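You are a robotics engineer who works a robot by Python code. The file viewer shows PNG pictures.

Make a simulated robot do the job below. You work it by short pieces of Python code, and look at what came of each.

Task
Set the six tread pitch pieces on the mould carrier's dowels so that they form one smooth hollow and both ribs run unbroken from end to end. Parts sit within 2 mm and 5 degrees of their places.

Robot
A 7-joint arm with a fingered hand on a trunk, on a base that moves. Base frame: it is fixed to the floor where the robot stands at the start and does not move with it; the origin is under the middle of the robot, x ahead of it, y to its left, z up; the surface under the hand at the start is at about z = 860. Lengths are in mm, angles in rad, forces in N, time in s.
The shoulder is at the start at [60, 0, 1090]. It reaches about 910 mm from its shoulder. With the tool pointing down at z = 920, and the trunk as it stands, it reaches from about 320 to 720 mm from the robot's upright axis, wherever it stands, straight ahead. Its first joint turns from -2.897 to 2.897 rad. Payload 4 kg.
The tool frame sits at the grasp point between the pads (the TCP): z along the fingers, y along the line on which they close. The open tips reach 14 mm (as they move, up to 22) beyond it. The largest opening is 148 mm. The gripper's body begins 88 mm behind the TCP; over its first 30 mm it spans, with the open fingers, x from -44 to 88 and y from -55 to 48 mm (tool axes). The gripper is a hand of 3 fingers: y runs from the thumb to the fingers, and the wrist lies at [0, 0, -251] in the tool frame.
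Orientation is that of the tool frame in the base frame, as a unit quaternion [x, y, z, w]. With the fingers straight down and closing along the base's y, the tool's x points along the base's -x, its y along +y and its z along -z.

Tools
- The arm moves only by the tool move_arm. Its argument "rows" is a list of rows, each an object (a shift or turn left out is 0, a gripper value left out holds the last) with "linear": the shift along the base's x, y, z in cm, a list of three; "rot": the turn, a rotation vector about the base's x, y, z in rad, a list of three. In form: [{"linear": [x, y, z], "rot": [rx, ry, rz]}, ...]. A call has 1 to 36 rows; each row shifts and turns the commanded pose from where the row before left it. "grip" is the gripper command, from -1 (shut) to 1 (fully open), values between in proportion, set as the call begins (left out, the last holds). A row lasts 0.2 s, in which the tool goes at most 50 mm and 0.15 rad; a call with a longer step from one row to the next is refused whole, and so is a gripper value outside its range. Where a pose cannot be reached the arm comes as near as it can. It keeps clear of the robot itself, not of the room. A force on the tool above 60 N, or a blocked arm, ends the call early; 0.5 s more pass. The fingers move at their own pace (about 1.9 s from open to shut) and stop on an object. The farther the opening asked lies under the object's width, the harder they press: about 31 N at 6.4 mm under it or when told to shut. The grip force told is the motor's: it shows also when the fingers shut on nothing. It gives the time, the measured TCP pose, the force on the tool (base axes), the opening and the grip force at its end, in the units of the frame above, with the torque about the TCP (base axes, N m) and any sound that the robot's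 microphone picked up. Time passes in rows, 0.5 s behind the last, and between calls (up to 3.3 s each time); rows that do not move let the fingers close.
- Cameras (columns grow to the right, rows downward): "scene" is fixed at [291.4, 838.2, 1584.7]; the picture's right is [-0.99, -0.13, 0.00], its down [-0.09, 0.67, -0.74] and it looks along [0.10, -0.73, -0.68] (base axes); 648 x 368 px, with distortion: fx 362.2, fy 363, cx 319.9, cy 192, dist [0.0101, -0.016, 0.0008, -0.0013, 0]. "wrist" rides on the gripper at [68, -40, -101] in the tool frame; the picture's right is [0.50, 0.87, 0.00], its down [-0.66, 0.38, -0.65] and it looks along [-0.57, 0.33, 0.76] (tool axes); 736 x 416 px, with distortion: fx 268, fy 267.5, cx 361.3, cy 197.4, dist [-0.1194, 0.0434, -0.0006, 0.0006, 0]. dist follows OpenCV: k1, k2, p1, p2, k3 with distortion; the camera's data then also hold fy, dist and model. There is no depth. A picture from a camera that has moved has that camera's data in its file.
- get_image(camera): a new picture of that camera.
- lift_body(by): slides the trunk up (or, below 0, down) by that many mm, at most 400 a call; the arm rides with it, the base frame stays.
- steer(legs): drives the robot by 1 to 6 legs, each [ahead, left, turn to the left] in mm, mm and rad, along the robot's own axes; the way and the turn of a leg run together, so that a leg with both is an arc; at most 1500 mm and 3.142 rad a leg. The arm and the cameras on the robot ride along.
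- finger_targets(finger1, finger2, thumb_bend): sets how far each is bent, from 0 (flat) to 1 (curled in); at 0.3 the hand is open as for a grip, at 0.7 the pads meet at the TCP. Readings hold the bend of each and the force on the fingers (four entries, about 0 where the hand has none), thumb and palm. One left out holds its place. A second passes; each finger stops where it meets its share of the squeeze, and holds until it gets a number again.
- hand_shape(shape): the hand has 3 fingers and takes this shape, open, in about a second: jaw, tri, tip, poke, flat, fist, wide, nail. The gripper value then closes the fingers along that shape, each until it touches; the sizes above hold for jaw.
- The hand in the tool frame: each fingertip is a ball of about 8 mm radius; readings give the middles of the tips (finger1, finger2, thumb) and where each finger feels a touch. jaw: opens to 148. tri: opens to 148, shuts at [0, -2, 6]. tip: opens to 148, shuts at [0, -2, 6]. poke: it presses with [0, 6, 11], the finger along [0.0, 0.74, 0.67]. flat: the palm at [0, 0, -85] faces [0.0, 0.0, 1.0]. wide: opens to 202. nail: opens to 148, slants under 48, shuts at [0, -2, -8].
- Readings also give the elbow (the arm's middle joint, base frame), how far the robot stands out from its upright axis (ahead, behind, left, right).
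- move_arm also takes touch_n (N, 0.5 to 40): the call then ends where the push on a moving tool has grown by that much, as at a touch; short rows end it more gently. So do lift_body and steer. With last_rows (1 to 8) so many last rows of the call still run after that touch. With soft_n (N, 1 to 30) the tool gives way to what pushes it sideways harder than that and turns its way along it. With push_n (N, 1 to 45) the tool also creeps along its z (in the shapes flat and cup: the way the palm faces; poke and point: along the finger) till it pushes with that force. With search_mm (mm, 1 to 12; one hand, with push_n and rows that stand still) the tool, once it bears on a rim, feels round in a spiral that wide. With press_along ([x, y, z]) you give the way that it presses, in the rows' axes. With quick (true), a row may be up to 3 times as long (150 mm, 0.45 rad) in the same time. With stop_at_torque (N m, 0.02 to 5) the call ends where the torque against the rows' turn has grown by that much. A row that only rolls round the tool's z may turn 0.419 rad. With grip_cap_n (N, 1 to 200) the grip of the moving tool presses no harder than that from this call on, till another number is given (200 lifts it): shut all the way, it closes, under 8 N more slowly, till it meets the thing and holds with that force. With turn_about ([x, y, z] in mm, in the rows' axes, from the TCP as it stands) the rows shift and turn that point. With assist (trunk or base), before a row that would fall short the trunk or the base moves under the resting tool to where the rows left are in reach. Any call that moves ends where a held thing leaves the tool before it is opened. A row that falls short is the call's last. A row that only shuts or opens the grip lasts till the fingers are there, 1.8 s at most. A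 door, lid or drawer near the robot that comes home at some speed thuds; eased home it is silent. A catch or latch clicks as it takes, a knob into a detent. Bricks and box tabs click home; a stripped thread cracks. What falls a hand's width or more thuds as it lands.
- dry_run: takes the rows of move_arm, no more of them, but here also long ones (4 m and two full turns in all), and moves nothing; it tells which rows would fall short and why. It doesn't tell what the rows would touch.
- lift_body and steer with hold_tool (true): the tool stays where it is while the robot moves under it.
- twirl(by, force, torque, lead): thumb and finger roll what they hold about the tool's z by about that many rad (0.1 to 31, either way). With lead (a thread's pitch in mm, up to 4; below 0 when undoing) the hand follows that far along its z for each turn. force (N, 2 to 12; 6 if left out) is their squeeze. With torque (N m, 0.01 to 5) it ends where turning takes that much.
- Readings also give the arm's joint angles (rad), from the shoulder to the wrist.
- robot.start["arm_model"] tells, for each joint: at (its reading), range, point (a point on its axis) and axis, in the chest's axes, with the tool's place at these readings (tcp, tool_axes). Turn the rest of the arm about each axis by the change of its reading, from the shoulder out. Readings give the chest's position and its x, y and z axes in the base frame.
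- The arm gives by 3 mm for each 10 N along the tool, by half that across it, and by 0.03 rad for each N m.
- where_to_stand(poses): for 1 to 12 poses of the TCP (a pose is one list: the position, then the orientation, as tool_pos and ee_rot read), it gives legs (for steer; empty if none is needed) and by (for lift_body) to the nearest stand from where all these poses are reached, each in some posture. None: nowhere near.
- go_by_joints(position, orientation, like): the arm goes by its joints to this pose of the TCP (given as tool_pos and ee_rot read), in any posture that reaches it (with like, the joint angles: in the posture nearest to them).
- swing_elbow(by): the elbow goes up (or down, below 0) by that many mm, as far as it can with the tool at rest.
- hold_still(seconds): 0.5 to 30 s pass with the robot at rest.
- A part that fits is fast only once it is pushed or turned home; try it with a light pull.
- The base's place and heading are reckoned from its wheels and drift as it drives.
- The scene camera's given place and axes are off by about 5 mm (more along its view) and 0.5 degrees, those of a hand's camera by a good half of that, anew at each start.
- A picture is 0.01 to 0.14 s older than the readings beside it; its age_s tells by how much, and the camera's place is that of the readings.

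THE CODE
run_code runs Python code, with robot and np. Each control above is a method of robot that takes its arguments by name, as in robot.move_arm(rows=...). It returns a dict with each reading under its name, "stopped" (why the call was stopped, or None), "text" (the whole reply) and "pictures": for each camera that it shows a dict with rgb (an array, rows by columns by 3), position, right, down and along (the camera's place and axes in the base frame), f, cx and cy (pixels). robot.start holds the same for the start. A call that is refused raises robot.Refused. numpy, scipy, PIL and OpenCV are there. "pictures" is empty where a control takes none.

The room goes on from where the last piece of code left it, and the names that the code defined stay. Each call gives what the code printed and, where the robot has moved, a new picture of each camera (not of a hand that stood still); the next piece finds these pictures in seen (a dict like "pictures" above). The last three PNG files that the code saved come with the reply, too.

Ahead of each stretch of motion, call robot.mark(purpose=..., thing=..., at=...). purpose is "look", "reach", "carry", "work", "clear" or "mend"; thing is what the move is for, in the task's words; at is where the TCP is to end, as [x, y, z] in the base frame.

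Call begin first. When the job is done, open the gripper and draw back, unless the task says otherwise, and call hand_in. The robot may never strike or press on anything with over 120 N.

Request:
begin()

```text
The code runs in /workdir/runs/start0.
clock: 0.0
tool_pos: [384.3, 95.7, 1203.4]
ee_rot: [0.0, 1.0, 0.0, 0.0]
force: [0.9, -0.7, 0.4]
moment: [0.0, 0.01, 0.0]
width: 148.0
grasp_force: 0.1
shape: jaw
bend: [0.3, 0.3, 0.3]
finger forces: [0.0, 0.0, 0.0, 0.0, 0.0, 0.1]
fingertips: [[71.1, 40.5, 6.1], [-71.2, 40.6, 6.0], [0.6, -82.0, 6.1]]
joint angles: [-0.408, -0.068, -0.112, 1.672, -0.007, 1.538, -1.274]
elbow: [73.9, 0.4, 1431.5]
trunk travel left (down, up): [-525.0, 65.0]
robot x, y, heading: [0.4, -0.7, -0.001]
stands out: [467.0, 285.0, 333.0, 261.0]
chest position: [1.6, -0.2, 1089.8]
chest axes: [[1.0, 0.0, 0.0], [0.0, 1.0, -0.0001], [0.0, 0.0001, 1.0]]
at 0 s; pictures: scene, wrist
```

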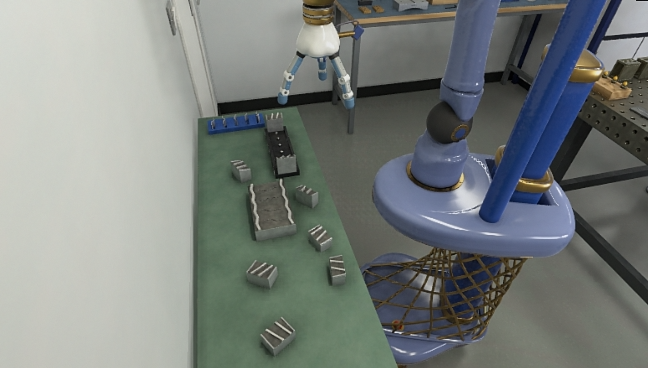

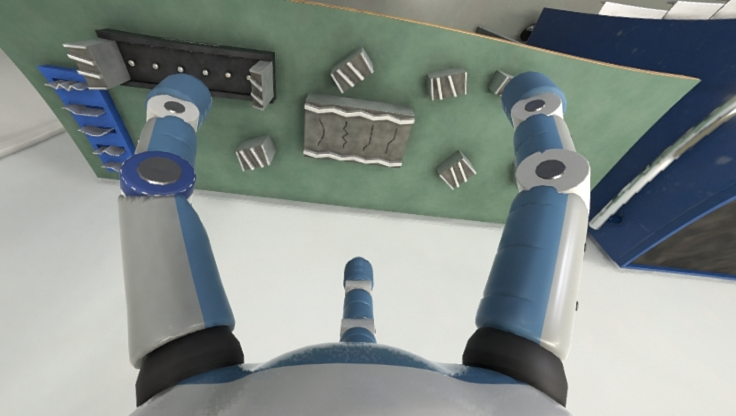

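```python
import cv2, numpy as np, json
from PIL import Image
print(robot.start.keys())
P=robot.start['pictures']
for k,v in P.items():
    print(k,{a:(b if a!='rgb' else b.shape) for a,b in v.items()})
print(robot.start['arm_model'])
def up(img,box,s,name):
    x0,y0,x1,y1=box
    c=img[y0:y1,x0:x1]
    c=cv2.resize(c,None,fx=s,fy=s,interpolation=cv2.INTER_CUBIC)
    Image.fromarray(c).save(name)
up(P['scene']['rgb'],(190,100,390,368),5,'s.png')
up(P['wrist']['rgb'],(20,10,300,200),5,'w1.png')
up(P['wrist']['rgb'],(270,20,550,210),5,'w2.png')
```

```text
dict_keys(['stopped', 'text', 'clock', 'tool_pos', 'ee_rot', 'force', 'moment', 'width', 'grasp_force', 'shape', 'bend', 'finger forces', 'fingertips', 'joint angles', 'elbow', 'trunk travel left (down, up)', 'robot x, y, heading', 'stands out', 'chest position', 'chest axes', 'pictures', 'arm_model'])
scene {'position': array([ 291.4,  838.2, 1584.7]), 'right': array([-0.9916, -0.1294,  0.    ]), 'down': array([-0.0874,  0.6699, -0.7373]), 'along': array([ 0.0954, -0.7311, -0.6756]), 'f': 362.2, 'cx': 319.9, 'cy': 192.0, 'fy': 363.0, 'dist': array([ 0.0101, -0.016 ,  0.0008, -0.0013,  0.    ]), 'model': 'radial', 'age_s': 0.086, 'rgb': (368, 648, 3)}
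wrist {'position': array([ 315.3,   55.9, 1304.1]), 'right': array([-0.4989,  0.8667, -0.0014]), 'down': array([0.655 , 0.3781, 0.6542]), 'along': array([ 0.5675,  0.3255, -0.7562]), 'f': 268.0, 'cx': 361.3, 'cy': 197.4, 'fy': 267.5, 'dist': array([-0.1194,  0.0434, -0.0006,  0.0006,  0.    ]), 'model': 'radial', 'age_s': 0.03, 'rgb': (416, 736, 3)}
{'at': [-0.40858, -0.06859, -0.11205, 1.6722, -0.00768, 1.53746, -1.27357], 'range': [[-2.86234, 2.86234], [-1.46608, 2.05949], [-2.56563, 2.56563], [0.03491, 2.56563], [-2.86234, 2.86234], [-2.00713, 2.00713], [-3.00197, 3.00197]], 'point': [[60.0, -0.1, -161.7], [60.0, -0.1, 0.2], [53.6, -2.8, 100.9], [73.7, 1.4, 338.5], [173.8, 31.7, 371.5], [384.0, 96.1, 364.2], [384.0, 96.1, 294.2]], 'axis': [[0.0, 0.0001, -1.0], [-0.3974, 0.9177, 0.0001], [-0.0629, -0.0273, 0.9976], [-0.2925, 0.9562, 0.0077], [0.9557, 0.2926, -0.0332], [-0.2927, 0.9562, 0.0], [0.0001, 0.0001, -1.0]], 'slides': [False, False, False, False, False, False, False], 'tcp': [384.0, 96.1, 113.6], 'tool_axes': [[-1.0, 0.0001, -0.0001], [0.0001, 1.0, 0.0001], [0.0001, 0.0001, -1.0]]}
at 0 s; pictures: s.png, w1.png, w2.png
```

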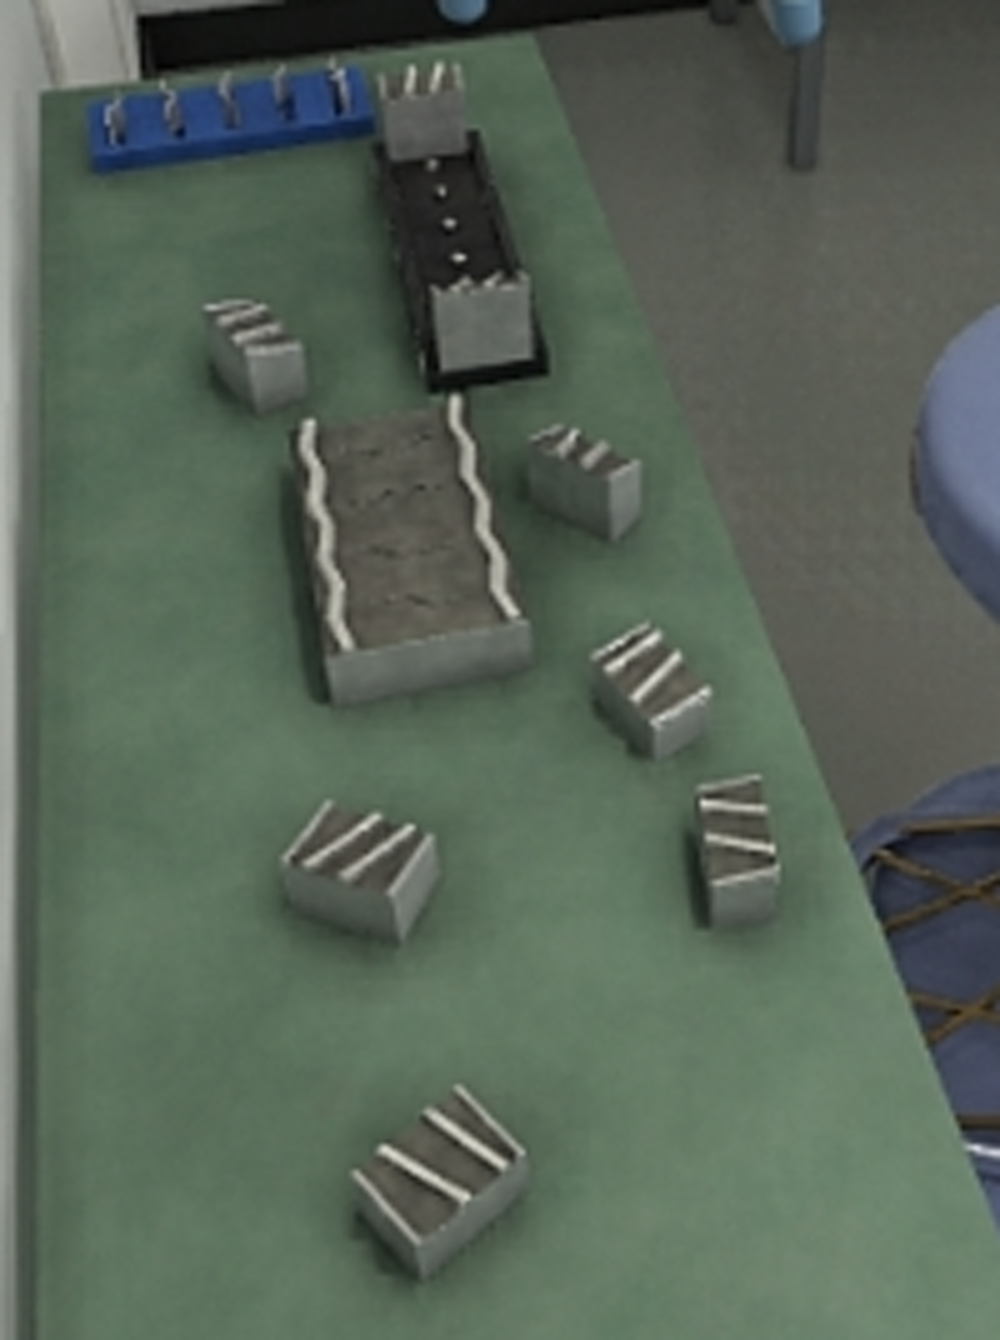

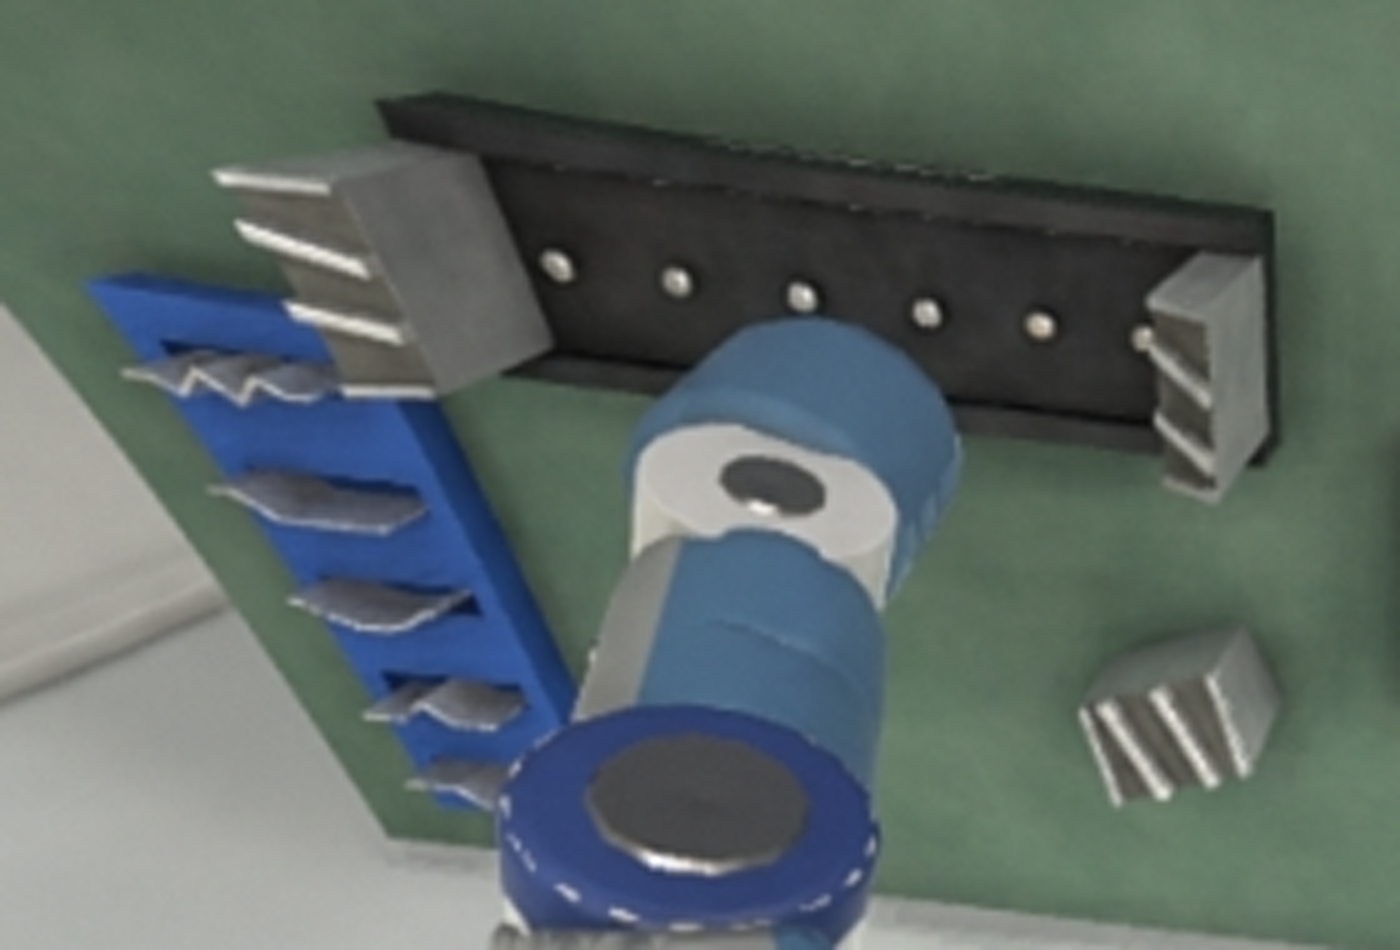

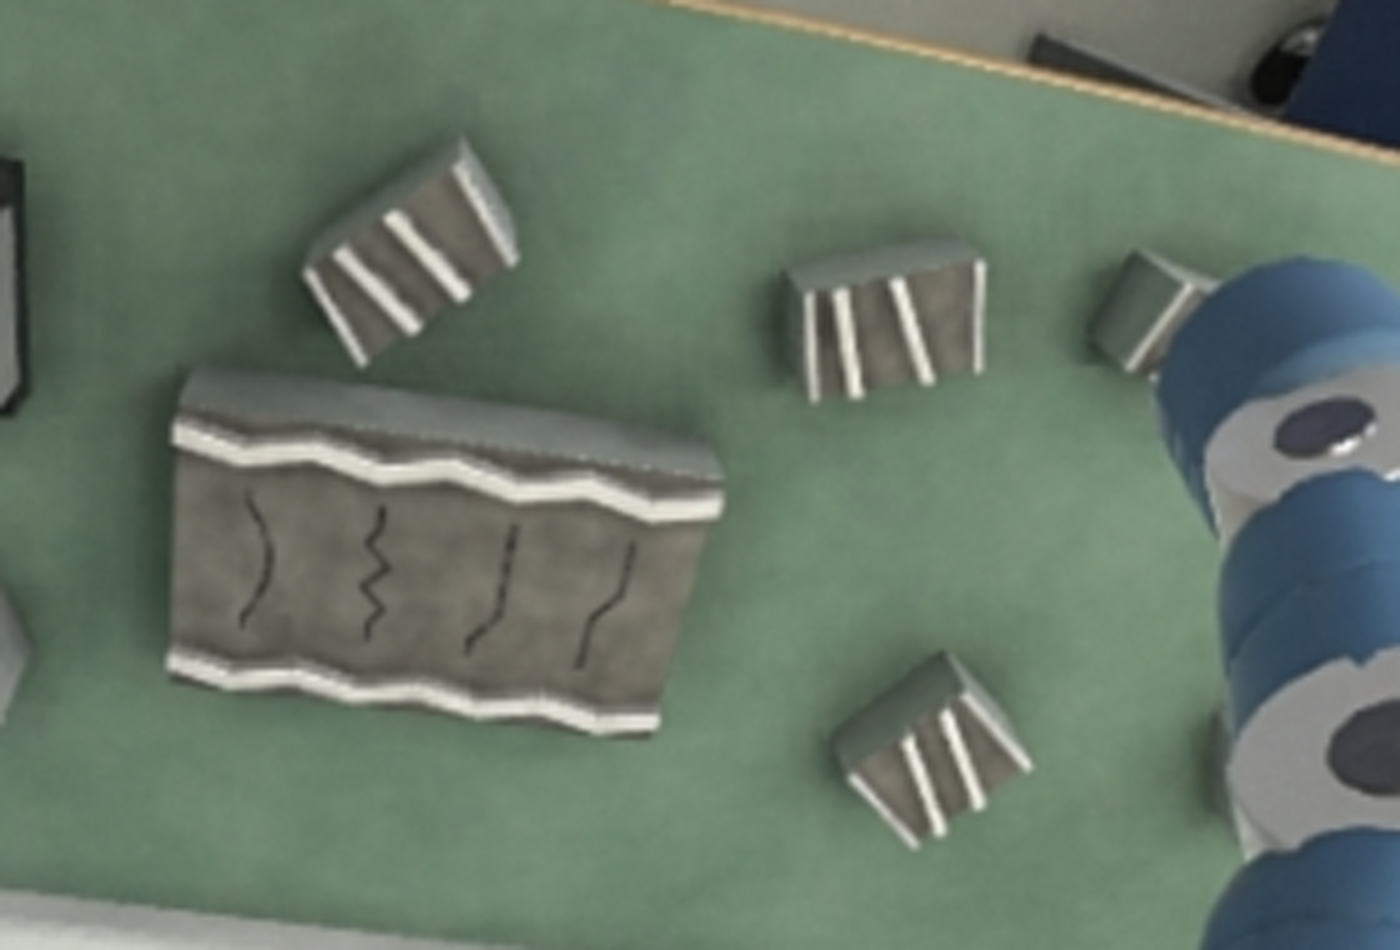

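```python
from scipy.spatial.transform import Rotation as Rot
from scipy.optimize import least_squares
def camR(c):
    R=np.array([c['right'],c['down'],c['along']],float)
    u,_,vt=np.linalg.svd(R); return u@vt
def Kd(c): return np.array([[c['f'],0,c['cx']],[0,c['fy'],c['cy']],[0,0,1.]]),np.array(c['dist'],float)
def proj(c,X):
    X=np.asarray(X,float); sh=X.shape[:-1]
    Y=(X.reshape(-1,3)-c['position'])@camR(c).T
    x=Y[:,0]/Y[:,2]; y=Y[:,1]/Y[:,2]
    k1,k2,p1,p2,k3=c['dist']; r2=x*x+y*y
    g=1+k1*r2+k2*r2*r2+k3*r2**3
    xd=x*g+2*p1*x*y+p2*(r2+2*x*x); yd=y*g+p1*(r2+2*y*y)+2*p2*x*y
    return np.stack([c['f']*xd+c['cx'],c['fy']*yd+c['cy']],-1).reshape(sh+(2,))
def ray(c,uv):
    K,d=Kd(c); uv=np.asarray(uv,float).reshape(-1,1,2)
    n=cv2.undistortPointsIter(uv,K,d,None,None,(3,100,1e-10)).reshape(-1,2)
    r=np.c_[n,np.ones(len(n))]@camR(c)
    return r/np.linalg.norm(r,axis=1)[:,None]
def onz(c,uv,z):
    r=ray(c,uv); t=(z-c['position'][2])/r[:,2]
    return c['position']+r*t[:,None]
def tri(obs):
    A=np.zeros((3,3));b=np.zeros(3)
    for c,uv in obs:
        r=ray(c,uv)[0]; M=np.eye(3)-np.outer(r,r); A+=M; b+=M@c['position']
    X=np.linalg.solve(A,b)
    return X,[np.round(proj(c,X)-uv,1) for c,uv in obs]
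def ortho(c,x0,x1,y0,y1,z,s,name=None,grid=50):
    # up = +x, left = +y
    xs=np.arange(x1,x0,-1/s); ys=np.arange(y1,y0,-1/s)
    X=np.stack(np.broadcast_arrays(xs[:,None],ys[None,:],z),-1)
    uv=proj(c,X).astype(np.float32)
    im=cv2.remap(np.clip(c['rgb'],0,255).astype(np.uint8),uv[...,0],uv[...,1],cv2.INTER_CUBIC)
    if grid:
        for x in np.arange(np.ceil(x0/grid)*grid,x1,grid):
            r=int((x1-x)*s); cv2.line(im,(0,r),(12,r),(255,255,0),1); cv2.putText(im,str(int(x)),(14,r+4),0,0.4,(255,255,0),1)
        for y in np.arange(np.ceil(y0/grid)*grid,y1,grid):
            r=int((y1-y)*s); cv2.line(im,(r,0),(r,12),(255,255,0),1); cv2.putText(im,str(int(y)),(r-10,24),0,0.4,(255,255,0),1)
    if name: Image.fromarray(im).save(name)
    return im
def getimg(cam,n=1):
    L=[robot.get_image(camera=cam) for i in range(n)]
    c=dict(L[0]['pictures'][cam])
    c['rgb']=np.round(np.mean([l['pictures'][cam]['rgb'].astype(float) for l in L],0)).astype(np.uint8)
    return c
S0=getimg('scene',6); W0=getimg('wrist',6)
print(W0['position'],np.abs(S0['rgb'].astype(float)-P['scene']['rgb']).mean(),np.abs(W0['rgb'].astype(float)-P['wrist']['rgb']).mean())
a=ortho(S0,280,660,-350,520,860,1.7,'a.png'); b=ortho(W0,280,660,-350,520,860,1.7,'b.png')
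up(S0['rgb'],(225,105,335,215),10,'s.png')
```

```text
[ 315.3   55.9 1304.1] 0.6200474704777241 3.6835643551421406
at 0 s; pictures: a.png, b.png, s.png
```

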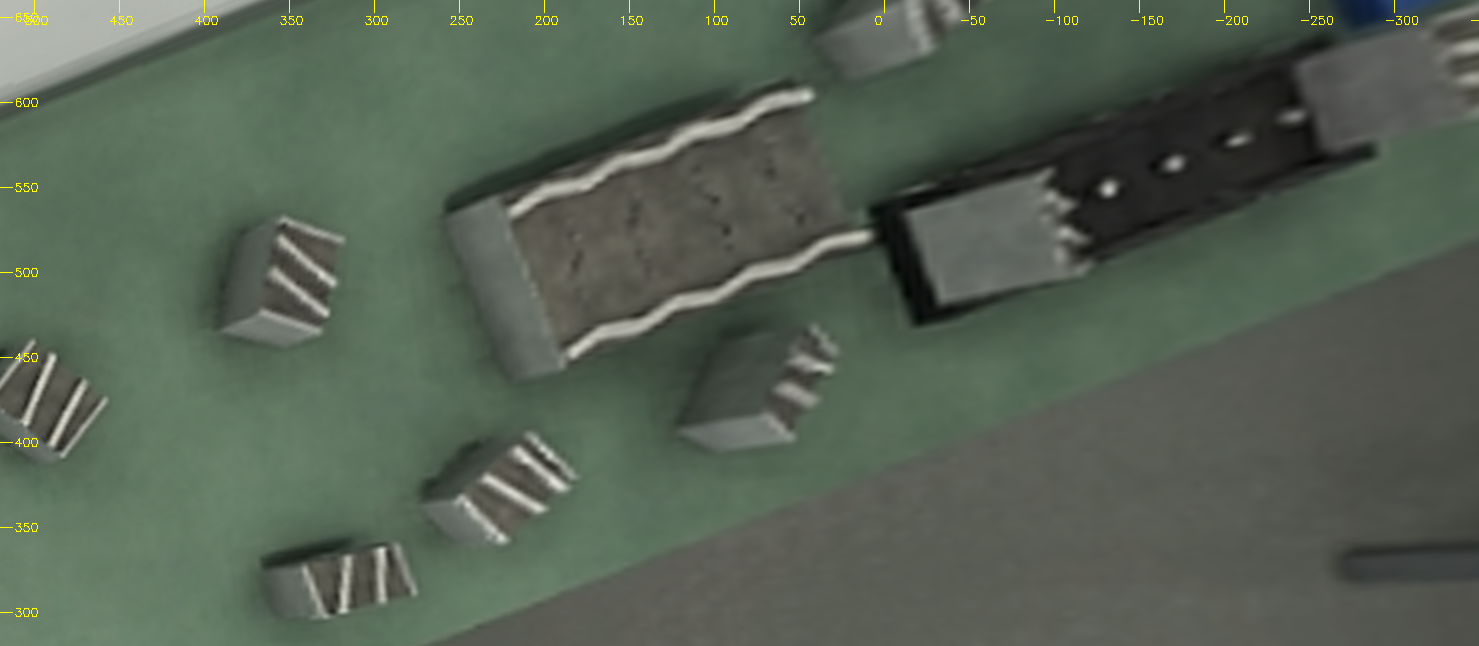

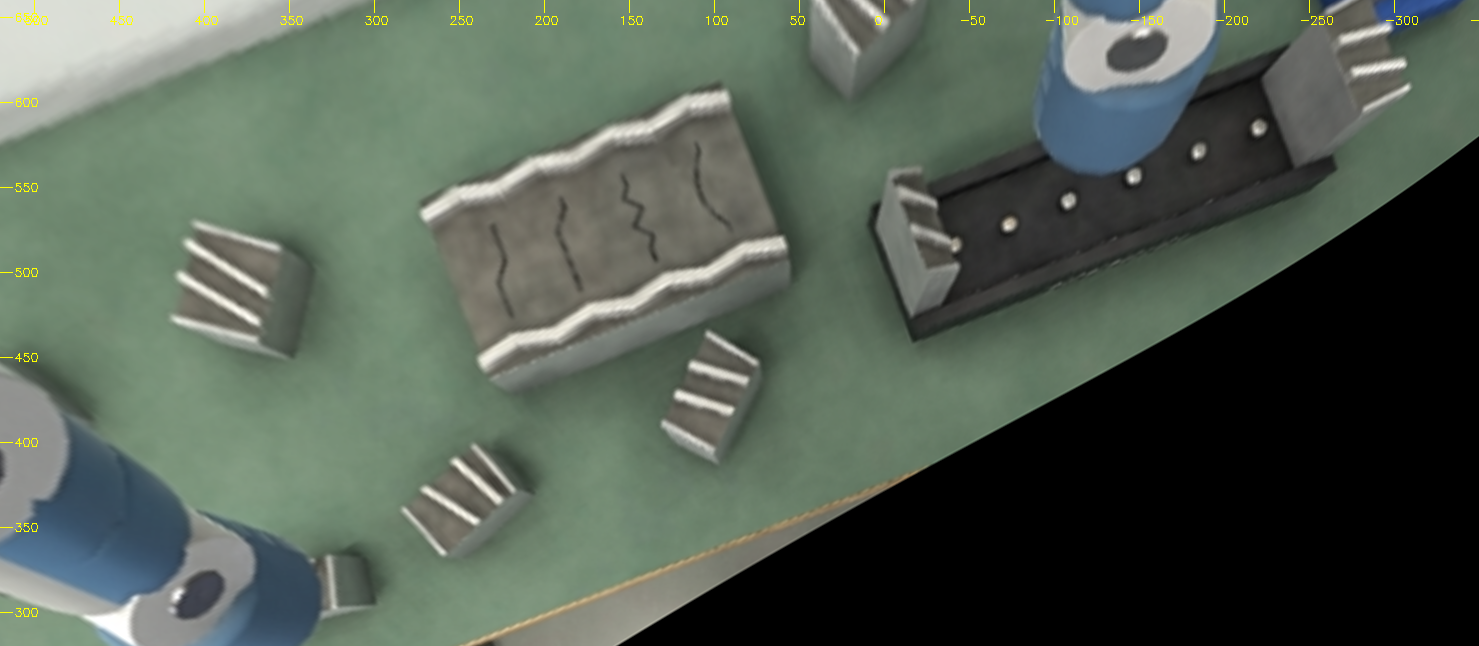

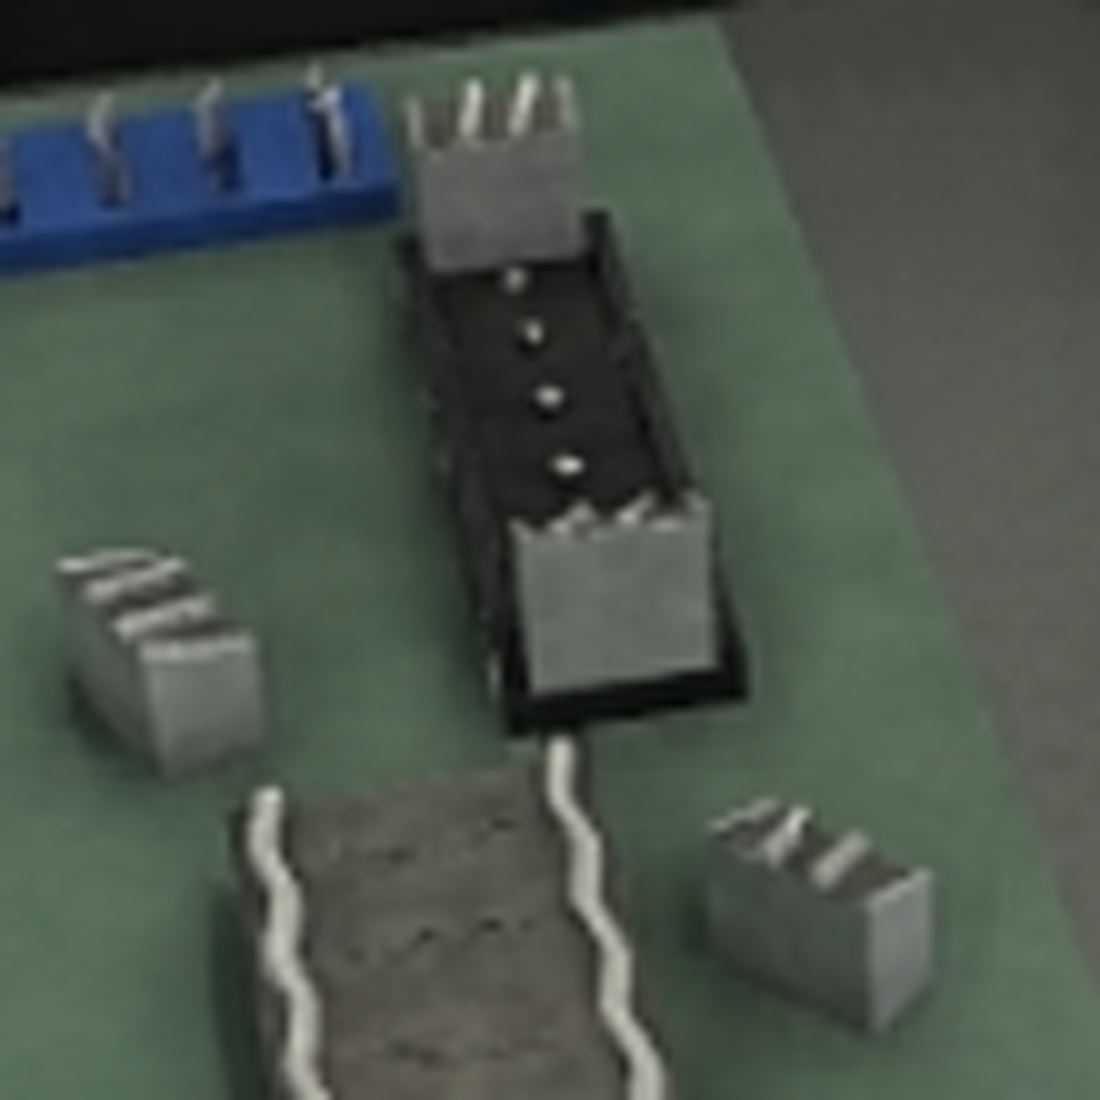

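```python
def crop(c,ctr,half,s,grid=5):
    x0=int(round(ctr[0]))-half; y0=int(round(ctr[1]))-half
    n=2*half
    xs=x0+(np.arange(n*s)+0.5)/s-0.5; ys=y0+(np.arange(n*s)+0.5)/s-0.5
    mx,my=np.meshgrid(xs,ys)
    im=cv2.remap(c['rgb'],mx.astype(np.float32),my.astype(np.float32),cv2.INTER_LANCZOS4)
    if grid:
        for u in range(x0,x0+n):
            if u%grid==0:
                p=int((u-x0+0.5)*s); cv2.line(im,(p,0),(p,6),(255,255,0),1)
                if u%(2*grid)==0: cv2.putText(im,str(u),(p-12,18),0,0.4,(255,255,0),1)
        for v in range(y0,y0+n):
            if v%grid==0:
                p=int((v-y0+0.5)*s); cv2.line(im,(0,p),(6,p),(255,255,0),1)
                if v%(2*grid)==0: cv2.putText(im,str(v),(8,p+4),0,0.4,(255,255,0),1)
    return im,(x0,y0)
guess={'A':(632,18),'B':(428,98),'C':(365,238),'D':(317,330),'E':(487,362),'F':(420,500)}
def sheet(items,name,cols=3):
    rows=[]
    while len(items)%cols: items.append(np.zeros_like(items[0]))
    for i in range(0,len(items),cols): rows.append(np.hstack(items[i:i+cols]))
    Image.fromarray(np.vstack(rows)).save(name)
sheet([crop(S0,proj(S0,[*g,880]),24,10)[0] for g in guess.values()],'a.png')
sheet([crop(W0,proj(W0,[*g,880]),30,8)[0] for g in guess.values()],'b.png')
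```

```text
at 0 s; pictures: a.png, b.png
```

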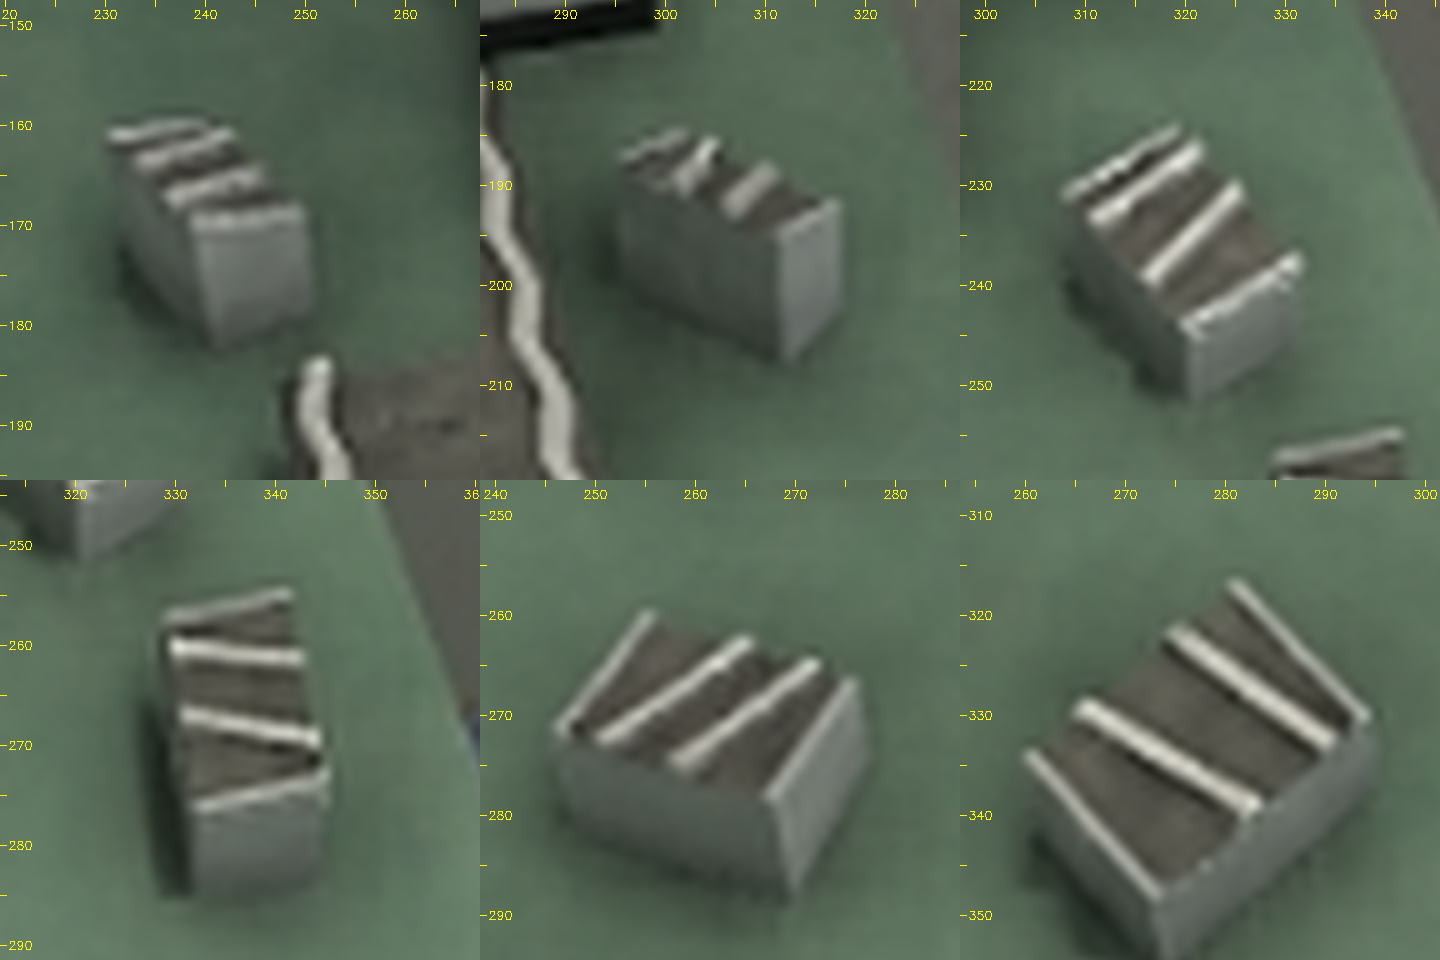

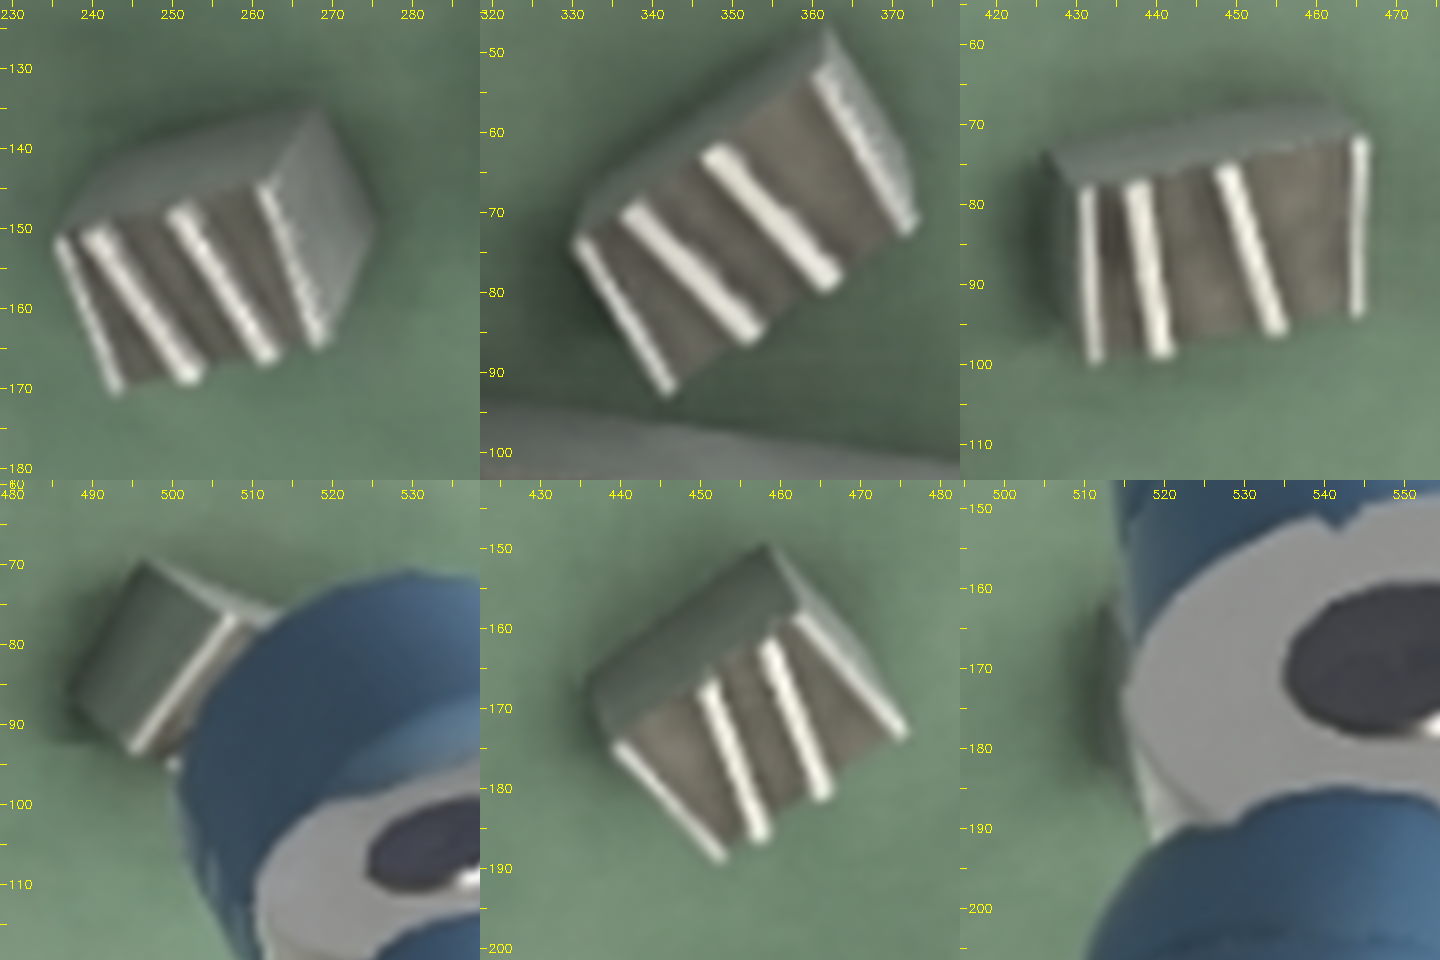

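```python
t1=[crop(S0,(287,165),20,12),crop(S0,(275,125),20,12),crop(S0,(280,145),20,12),crop(W0,(258,82),30,8),crop(W0,(98,62),40,6),crop(W0,(180,68),60,4)]
print([t[1] for t in t1])
sheet([t[0] for t in t1],'a.png')
```

```text
[(267, 145), (255, 105), (260, 125), (228, 52), (58, 22), (120, 8)]
at 0 s; pictures: a.png
```

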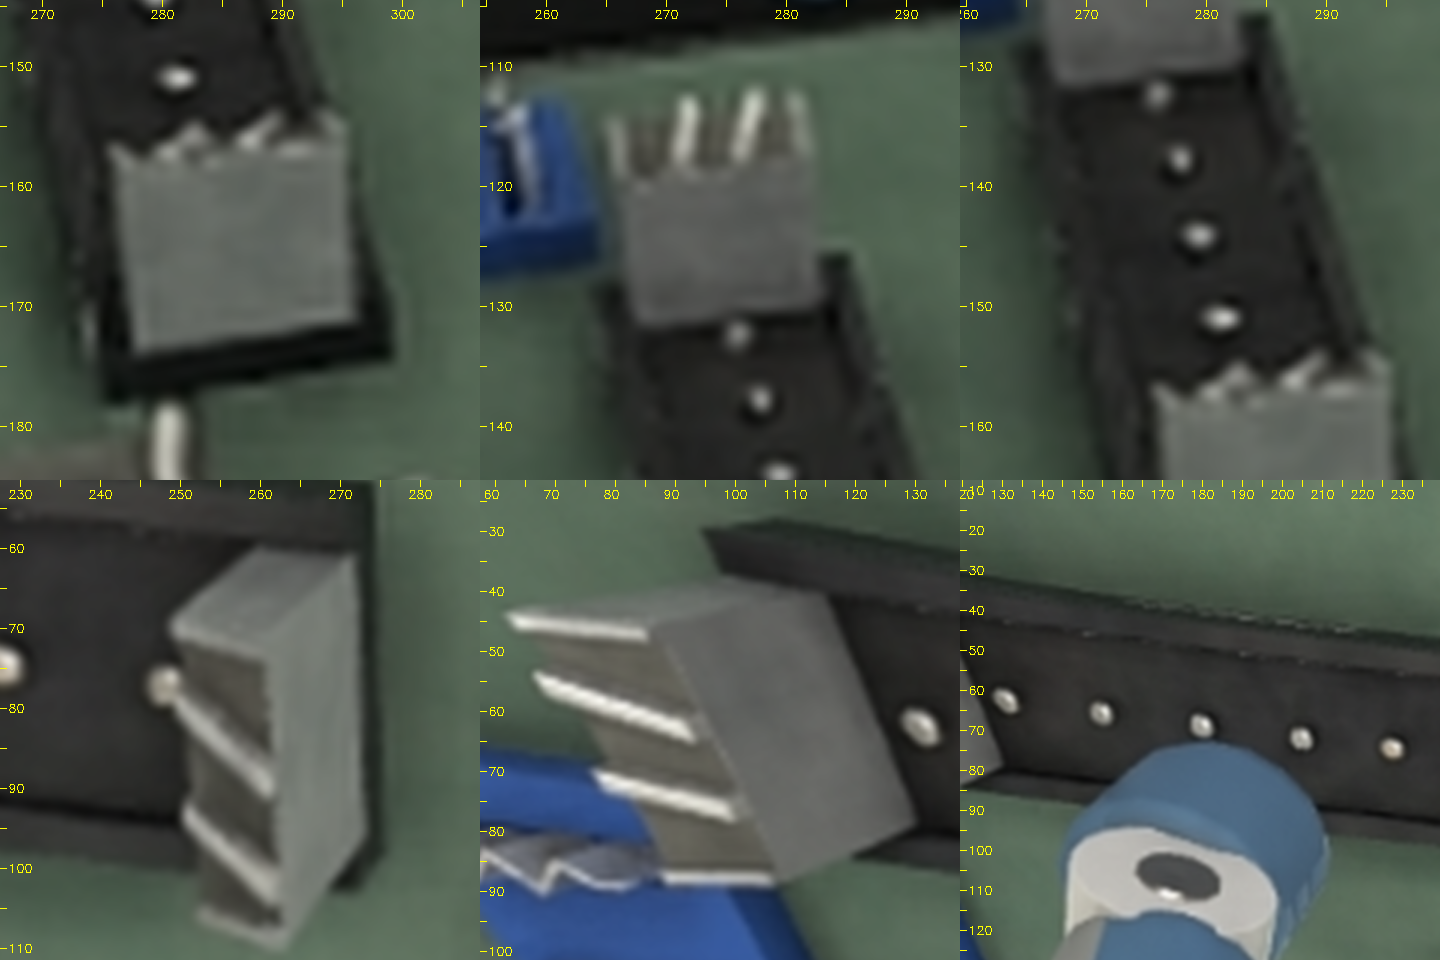

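```python
def toPix(d,org,s,off):
    return {k:np.array([org[0]+(p[0]-off[0]+0.5)/s-0.5,org[1]+(p[1]-off[1]+0.5)/s-0.5]) for k,p in d.items()}
so={k:crop(S0,proj(S0,[*g,880]),24,10)[1] for k,g in guess.items()}
wo={k:crop(W0,proj(W0,[*g,880]),30,8)[1] for k,g in guess.items()}
offs={k:(480*(i%3),480*(i//3)) for i,k in enumerate('ABCDEF')}
sa={'A':dict(r0a=(200,123),r0b=(108,134),r1a=(232,132),r1b=(137,161),r2a=(262,175),r2b=(167,198),r3a=(302,212),r3b=(192,222),b3b=(220,350),b3a=(315,315)),
'B':dict(r0a=(685,132),r0b=(622,157),r1a=(712,141),r1b=(683,192),r2a=(772,166),r2b=(730,214),r3a=(837,203),r3b=(780,233),b3b=(788,362),b3a=(842,310),b0b=(622,280)),
'C':dict(r0a=(1178,128),r0b=(1065,195),r1a=(1200,148),r1b=(1093,220),r2a=(1240,186),r2b=(1145,280),r3a=(1300,258),r3b=(1186,327),b3b=(1195,403),b3a=(1303,335)),
'D':dict(r0a=(292,594),r0b=(165,617),r1a=(303,657),r1b=(172,647),r2a=(320,739),r2b=(182,713),r3a=(327,778),r3b=(195,807),b3b=(195,900),b3a=(322,880)),
'E':dict(r0a=(650,612),r0b=(560,730),r1a=(750,640),r1b=(598,741),r2a=(818,661),r2b=(673,767),r3a=(852,680),r3b=(770,797),b3b=(793,900),b3a=(872,765),b0b=(562,815)),
'F':dict(r0a=(1367,720),r0b=(1233,582),r1a=(1335,745),r1b=(1172,629),r2a=(1259,808),r2b=(1078,706),r3a=(1160,897),r3b=(1028,753),b3a=(1168,968),b0a=(1375,775),b3b=(1038,830))}
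wa={'A':dict(r0a=(60,238),r0b=(118,393),r1a=(92,232),r1b=(192,383),r2a=(178,208),r2b=(268,363),r3a=(265,187),r3b=(320,347),b3a=(318,105),b3b=(378,225)),
'B':dict(r0a=(580,238),r0b=(672,393),r1a=(628,208),r1b=(757,340),r2a=(712,150),r2b=(833,285),r3a=(818,72),r3b=(912,232),b3a=(828,25)),
'C':dict(r0a=(1087,187),r0b=(1095,362),r1a=(1137,182),r1b=(1162,357),r2a=(1226,166),r2b=(1277,335),r3a=(1361,137),r3b=(1357,317),b0a=(1045,148),b3a=(1332,97)),
'D':dict(r0a=(232,617),r0b=(133,752),b0a=(145,560),b0b=(65,700)),
'E':dict(r0a=(617,742),r0b=(724,860),r1a=(707,682),r1b=(760,840),r2a=(767,640),r2b=(825,798),r3a=(798,614),r3b=(905,737),b3a=(768,545),b0a=(585,685))}
OS={k:toPix(sa[k],so[k],10,offs[k]) for k in sa}; OW={k:toPix(wa[k],wo[k],8,offs[k]) for k in wa}
OS['G']=toPix(dict(r0a=(112,146),r0b=(125,160),r1a=(197,128),r1b=(160,155),r2a=(275,118),r2b=(240,148),r3a=(328,113),r3b=(343,128),b0b=(135,353),b3b=(358,320)),(267,145),12,(0,0))
OW['G']=toPix(dict(r3a=(172,628),r3b=(268,648),r2a=(178,705),r2b=(270,788),r1a=(183,815),r1b=(277,895),r0a=(200,915),r0b=(285,940),b3b=(353,555),b0b=(367,830)),(228,52),8,(0,480))
OS['H']=toPix(dict(r0a=(613,120),r0b=(622,172),r1a=(688,98),r1b=(681,165),r2a=(757,92),r2b=(742,158),r3a=(797,93),r3b=(808,152),b0b=(637,328),b3b=(823,305)),(255,105),12,(480,0))
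OW['H']=toPix(dict(r3a=(508,618),r3b=(648,634),r2a=(535,680),r2b=(693,735),r1a=(594,777),r1b=(735,812),r0a=(662,877),r0b=(775,880),b0b=(916,823),b3b=(825,595)),(58,22),6,(480,480))
DS=toPix({0:(1158,95),1:(1180,159),2:(1199,235),3:(1221,317)},(260,125),12,(960,0))
DW=toPix({0:(1006,700),1:(1101,713),2:(1202,725),3:(1301,738),4:(1392,748)},(120,8),4,(960,480)); DW.update(toPix({5:(165,686)},(228,52),8,(0,480)))
def adj(c,p):
    c=dict(c); R=camR(c)@Rot.from_rotvec(p[3:6]).as_matrix().T
    c['position']=c['position']+p[:3]; c['right'],c['down'],c['along']=R; return c
# piece: x,y,th,w,ha,hb,r1a,r1b,r2a,r2b
def ppt(p,key,L,z0):
    x,y,th,w,ha,hb,r1a,r1b,r2a,r2b=p[:10]
    sg=-1 if key[2]=='a' else 1; h=ha if sg<0 else hb
    if key[0]=='b': v=(-1 if key[1]=='0' else 1)*L/2; h=0
    else: v={'0':-L/2+1.2,'3':L/2-1.2,'1':r1a if sg<0 else r1b,'2':r2a if sg<0 else r2b}[key[1]]
    u=sg*w/2
    return np.array([x+u*np.cos(th)-v*np.sin(th),y+u*np.sin(th)+v*np.cos(th),z0+h])
names='ABCDEFGH'
init={'A':(632,18,0.5),'B':(428,98,1.07),'C':(365,238,0.6),'D':(317,330,0.1),'E':(487,362,1.2),'F':(420,500,-0.65),'G':(505,-15,1.92),'H':(600,-250,1.92)}
x0=np.concatenate([np.zeros(12),[58,860,870,875],np.concatenate([[*init[k],38,35,35,-10,-10,10,10] for k in names]),np.array([(575,-215),(562,-180),(550,-145),(537,-108),(524,-74),(512,-42)]).ravel()])
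def unpack(x):
    return adj(S0,x[:6]),adj(W0,x[6:12]),x[12],x[13],x[14],x[15],{k:x[16+10*i:26+10*i] for i,k in enumerate(names)},x[96:].reshape(6,2)
def res(x):
    cs,cw,L,zt,zc,zd,pp,dw=unpack(x); r=[x[:3]/5,x[3:6]/0.007,x[6:9]/3,x[9:12]/0.004,[(zt-860)/3]]
    for c,O in((cs,OS),(cw,OW)):
        for k,d in O.items():
            X=np.array([ppt(pp[k],key,L,zc if k in'GH' else zt) for key in d])
            wt=np.array([0.4 if key[0]=='r' else 0.7 for key in d])[:,None]
            r.append(((proj(c,X)-np.array(list(d.values())))/wt).ravel())
    for c,D in((cs,DS),(cw,DW)):
        for i,uv in D.items(): r.append((proj(c,[*dw[i],zd])-uv)/0.3)
    return np.concatenate(r)
sol=least_squares(res,x0,loss='soft_l1',x_scale='jac')
np.set_printoptions(precision=2,suppress=True,linewidth=160)
cs,cw,L,zt,zc,zd,pp,dw=unpack(sol.x)
print(np.sqrt(np.mean(sol.fun**2)),sol.x[:3],np.degrees(sol.x[3:6]),sol.x[6:9],np.degrees(sol.x[9:12]),L,zt,zc,zd)
for k in names: print(k,pp[k][:2],round(np.degrees(pp[k][2]),1),pp[k][3:])
print(dw,np.linalg.norm(np.diff(dw,axis=0),axis=1))
```

```text
0.6857758682664322 [-2.36 -1.81 -2.42] [ 0.12  0.08 -0.22] [0.8  0.63 3.12] [ 0.07  0.1  -0.  ] 55.1198751314869 858.4477809558872 873.8325147480891 878.8923654590767
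A [635.54  13.73] 44.1 [ 34.9   37.83  51.02 -18.23  -7.01   4.17  12.9 ]
B [419.06  99.74] 63.3 [ 29.72  39.86  50.46 -15.87  -7.09   2.96   9.71]
C [363.8 241.6] 42.2 [ 35.86  29.91  28.4  -16.9  -13.41   0.02   9.75]
D [311.93 334.55] 13.5 [ 29.78  37.03  31.25  -7.49 -17.8   15.43   0.89]
E [482.2  366.62] 76.8 [ 41.75  30.4   39.82  -0.22 -16.09  16.93   2.73]
F [415.67 505.53] -38.5 [ 41.34  28.6   28.4  -18.14 -10.48   0.93  13.37]
G [498.29 -10.66] 111.2 [ 17.67  53.04  59.43  -6.91 -17.6   12.84   2.14]
H [ 583.98 -231.83] 110.8 [ 19.52  60.22  52.13  -3.8  -10.07  15.6    6.89]
[[ 574.81 -208.62]
 [ 561.7  -174.82]
 [ 547.46 -138.  ]
 [ 533.78 -101.28]
 [ 520.41  -67.55]
 [ 509.03  -37.04]] [36.25 39.48 39.19 36.28 32.57]
at 0 s; pictures: none, as the robot has not moved
```

```python
def Rtool(yaw):
    c,s=np.cos(yaw),np.sin(yaw)
    return np.array([[c,s,0],[s,-c,0],[0,0,-1.]])   # columns: tool x,y,z
ST={'r':robot.start}
def keep(r):
    ST['r']=r; return r
def pose(r=None):
    r=r or ST['r']; return np.array(r['tool_pos'],float),Rot.from_quat(r['ee_rot']).as_matrix()
def yawof(R): return np.arctan2(R[1,0],R[0,0])
def show(r):
    p,R=pose(r)
    print('stop',r['stopped'],'| t',r['clock'],'pos',p,'yaw',round(np.degrees(yawof(R))%360,2),'z-axis',np.round(R[:,2]*1000,1),'F',r['force'],'M',r['moment'])
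    print('  bend',r['bend'],'ff',r['finger forces'],'tips',r['fingertips'],'gf',r['grasp_force'])
    print('  q',r['joint angles'],'elbow',r['elbow'],'chest',r['chest position'])
VIEWS=[]
def snap(tag,n=4):
    L=[robot.get_image(camera='wrist') for i in range(n)]
    c=dict(L[0]['pictures']['wrist'])
    c['rgb']=np.round(np.mean([l['pictures']['wrist']['rgb'].astype(float) for l in L],0)).astype(np.uint8)
    c['tp'],c['tR']=pose(ST['r']); c['tips']=np.array(ST['r']['fingertips']); c['tag']=tag
    VIEWS.append(c); return c
r0=robot.get_image(camera='wrist'); print(r0.keys()); print(r0['text'])
robot.mark(purpose='reach',thing='first tread pitch piece',at=[392,113,897])
r=keep(robot.finger_targets(finger1=0.62,finger2=0.62,thumb_bend=0.35)); show(r); print(r['text'])
W1=snap('start2'); S1=getimg('scene',4)
up(S1['rgb'],(260,0,380,120),8,'s.png')
```

```text
dict_keys(['stopped', 'text', 'taken', 'pictures'])
taken
stop None | t 1.3 pos [ 384.3   95.7 1203.5] yaw 180.0 z-axis [    0.     0. -1000.] F [0.4, 0.2, -0.3] M [0.01, 0.01, -0.01]
  bend [0.61, 0.61, 0.37] ff [0.0, 0.0, 0.0, 0.0, 0.1, 0.0] tips [[21.8, 12.6, 6.2], [-21.1, 12.1, 5.5], [-0.1, -74.4, 6.4]] gf 0.1
  q [-0.408, -0.068, -0.112, 1.672, -0.007, 1.538, -1.274] elbow [73.9, 0.4, 1431.5] chest [1.6, -0.2, 1089.8]
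clock: 1.3
tool_pos: [384.3, 95.7, 1203.5]
ee_rot: [0.0, 1.0, 0.0, 0.0]
force: [0.4, 0.2, -0.3]
mean force: [-0.09, -0.22, 0.17]
moment: [0.01, 0.01, -0.01]
width: 73.1
grasp_force: 0.1
shape: fingers
bend: [0.61, 0.61, 0.37]
finger forces: [0.0, 0.0, 0.0, 0.0, 0.1, 0.0]
fingertips: [[21.8, 12.6, 6.2], [-21.1, 12.1, 5.5], [-0.1, -74.4, 6.4]]
joint angles: [-0.408, -0.068, -0.112, 1.672, -0.007, 1.538, -1.274]
elbow: [73.9, 0.4, 1431.5]
trunk travel left (down, up): [-525.0, 65.0]
robot x, y, heading: [0.4, -0.7, -0.001]
stands out: [444.0, 285.0, 333.0, 261.0]
chest position: [1.6, -0.2, 1089.8]
chest axes: [[1.0, 0.0, 0.0], [0.0, 1.0, -0.0001], [0.0, 0.0001, 1.0]]
at 1 s; pictures: scene, wrist, s.png
```

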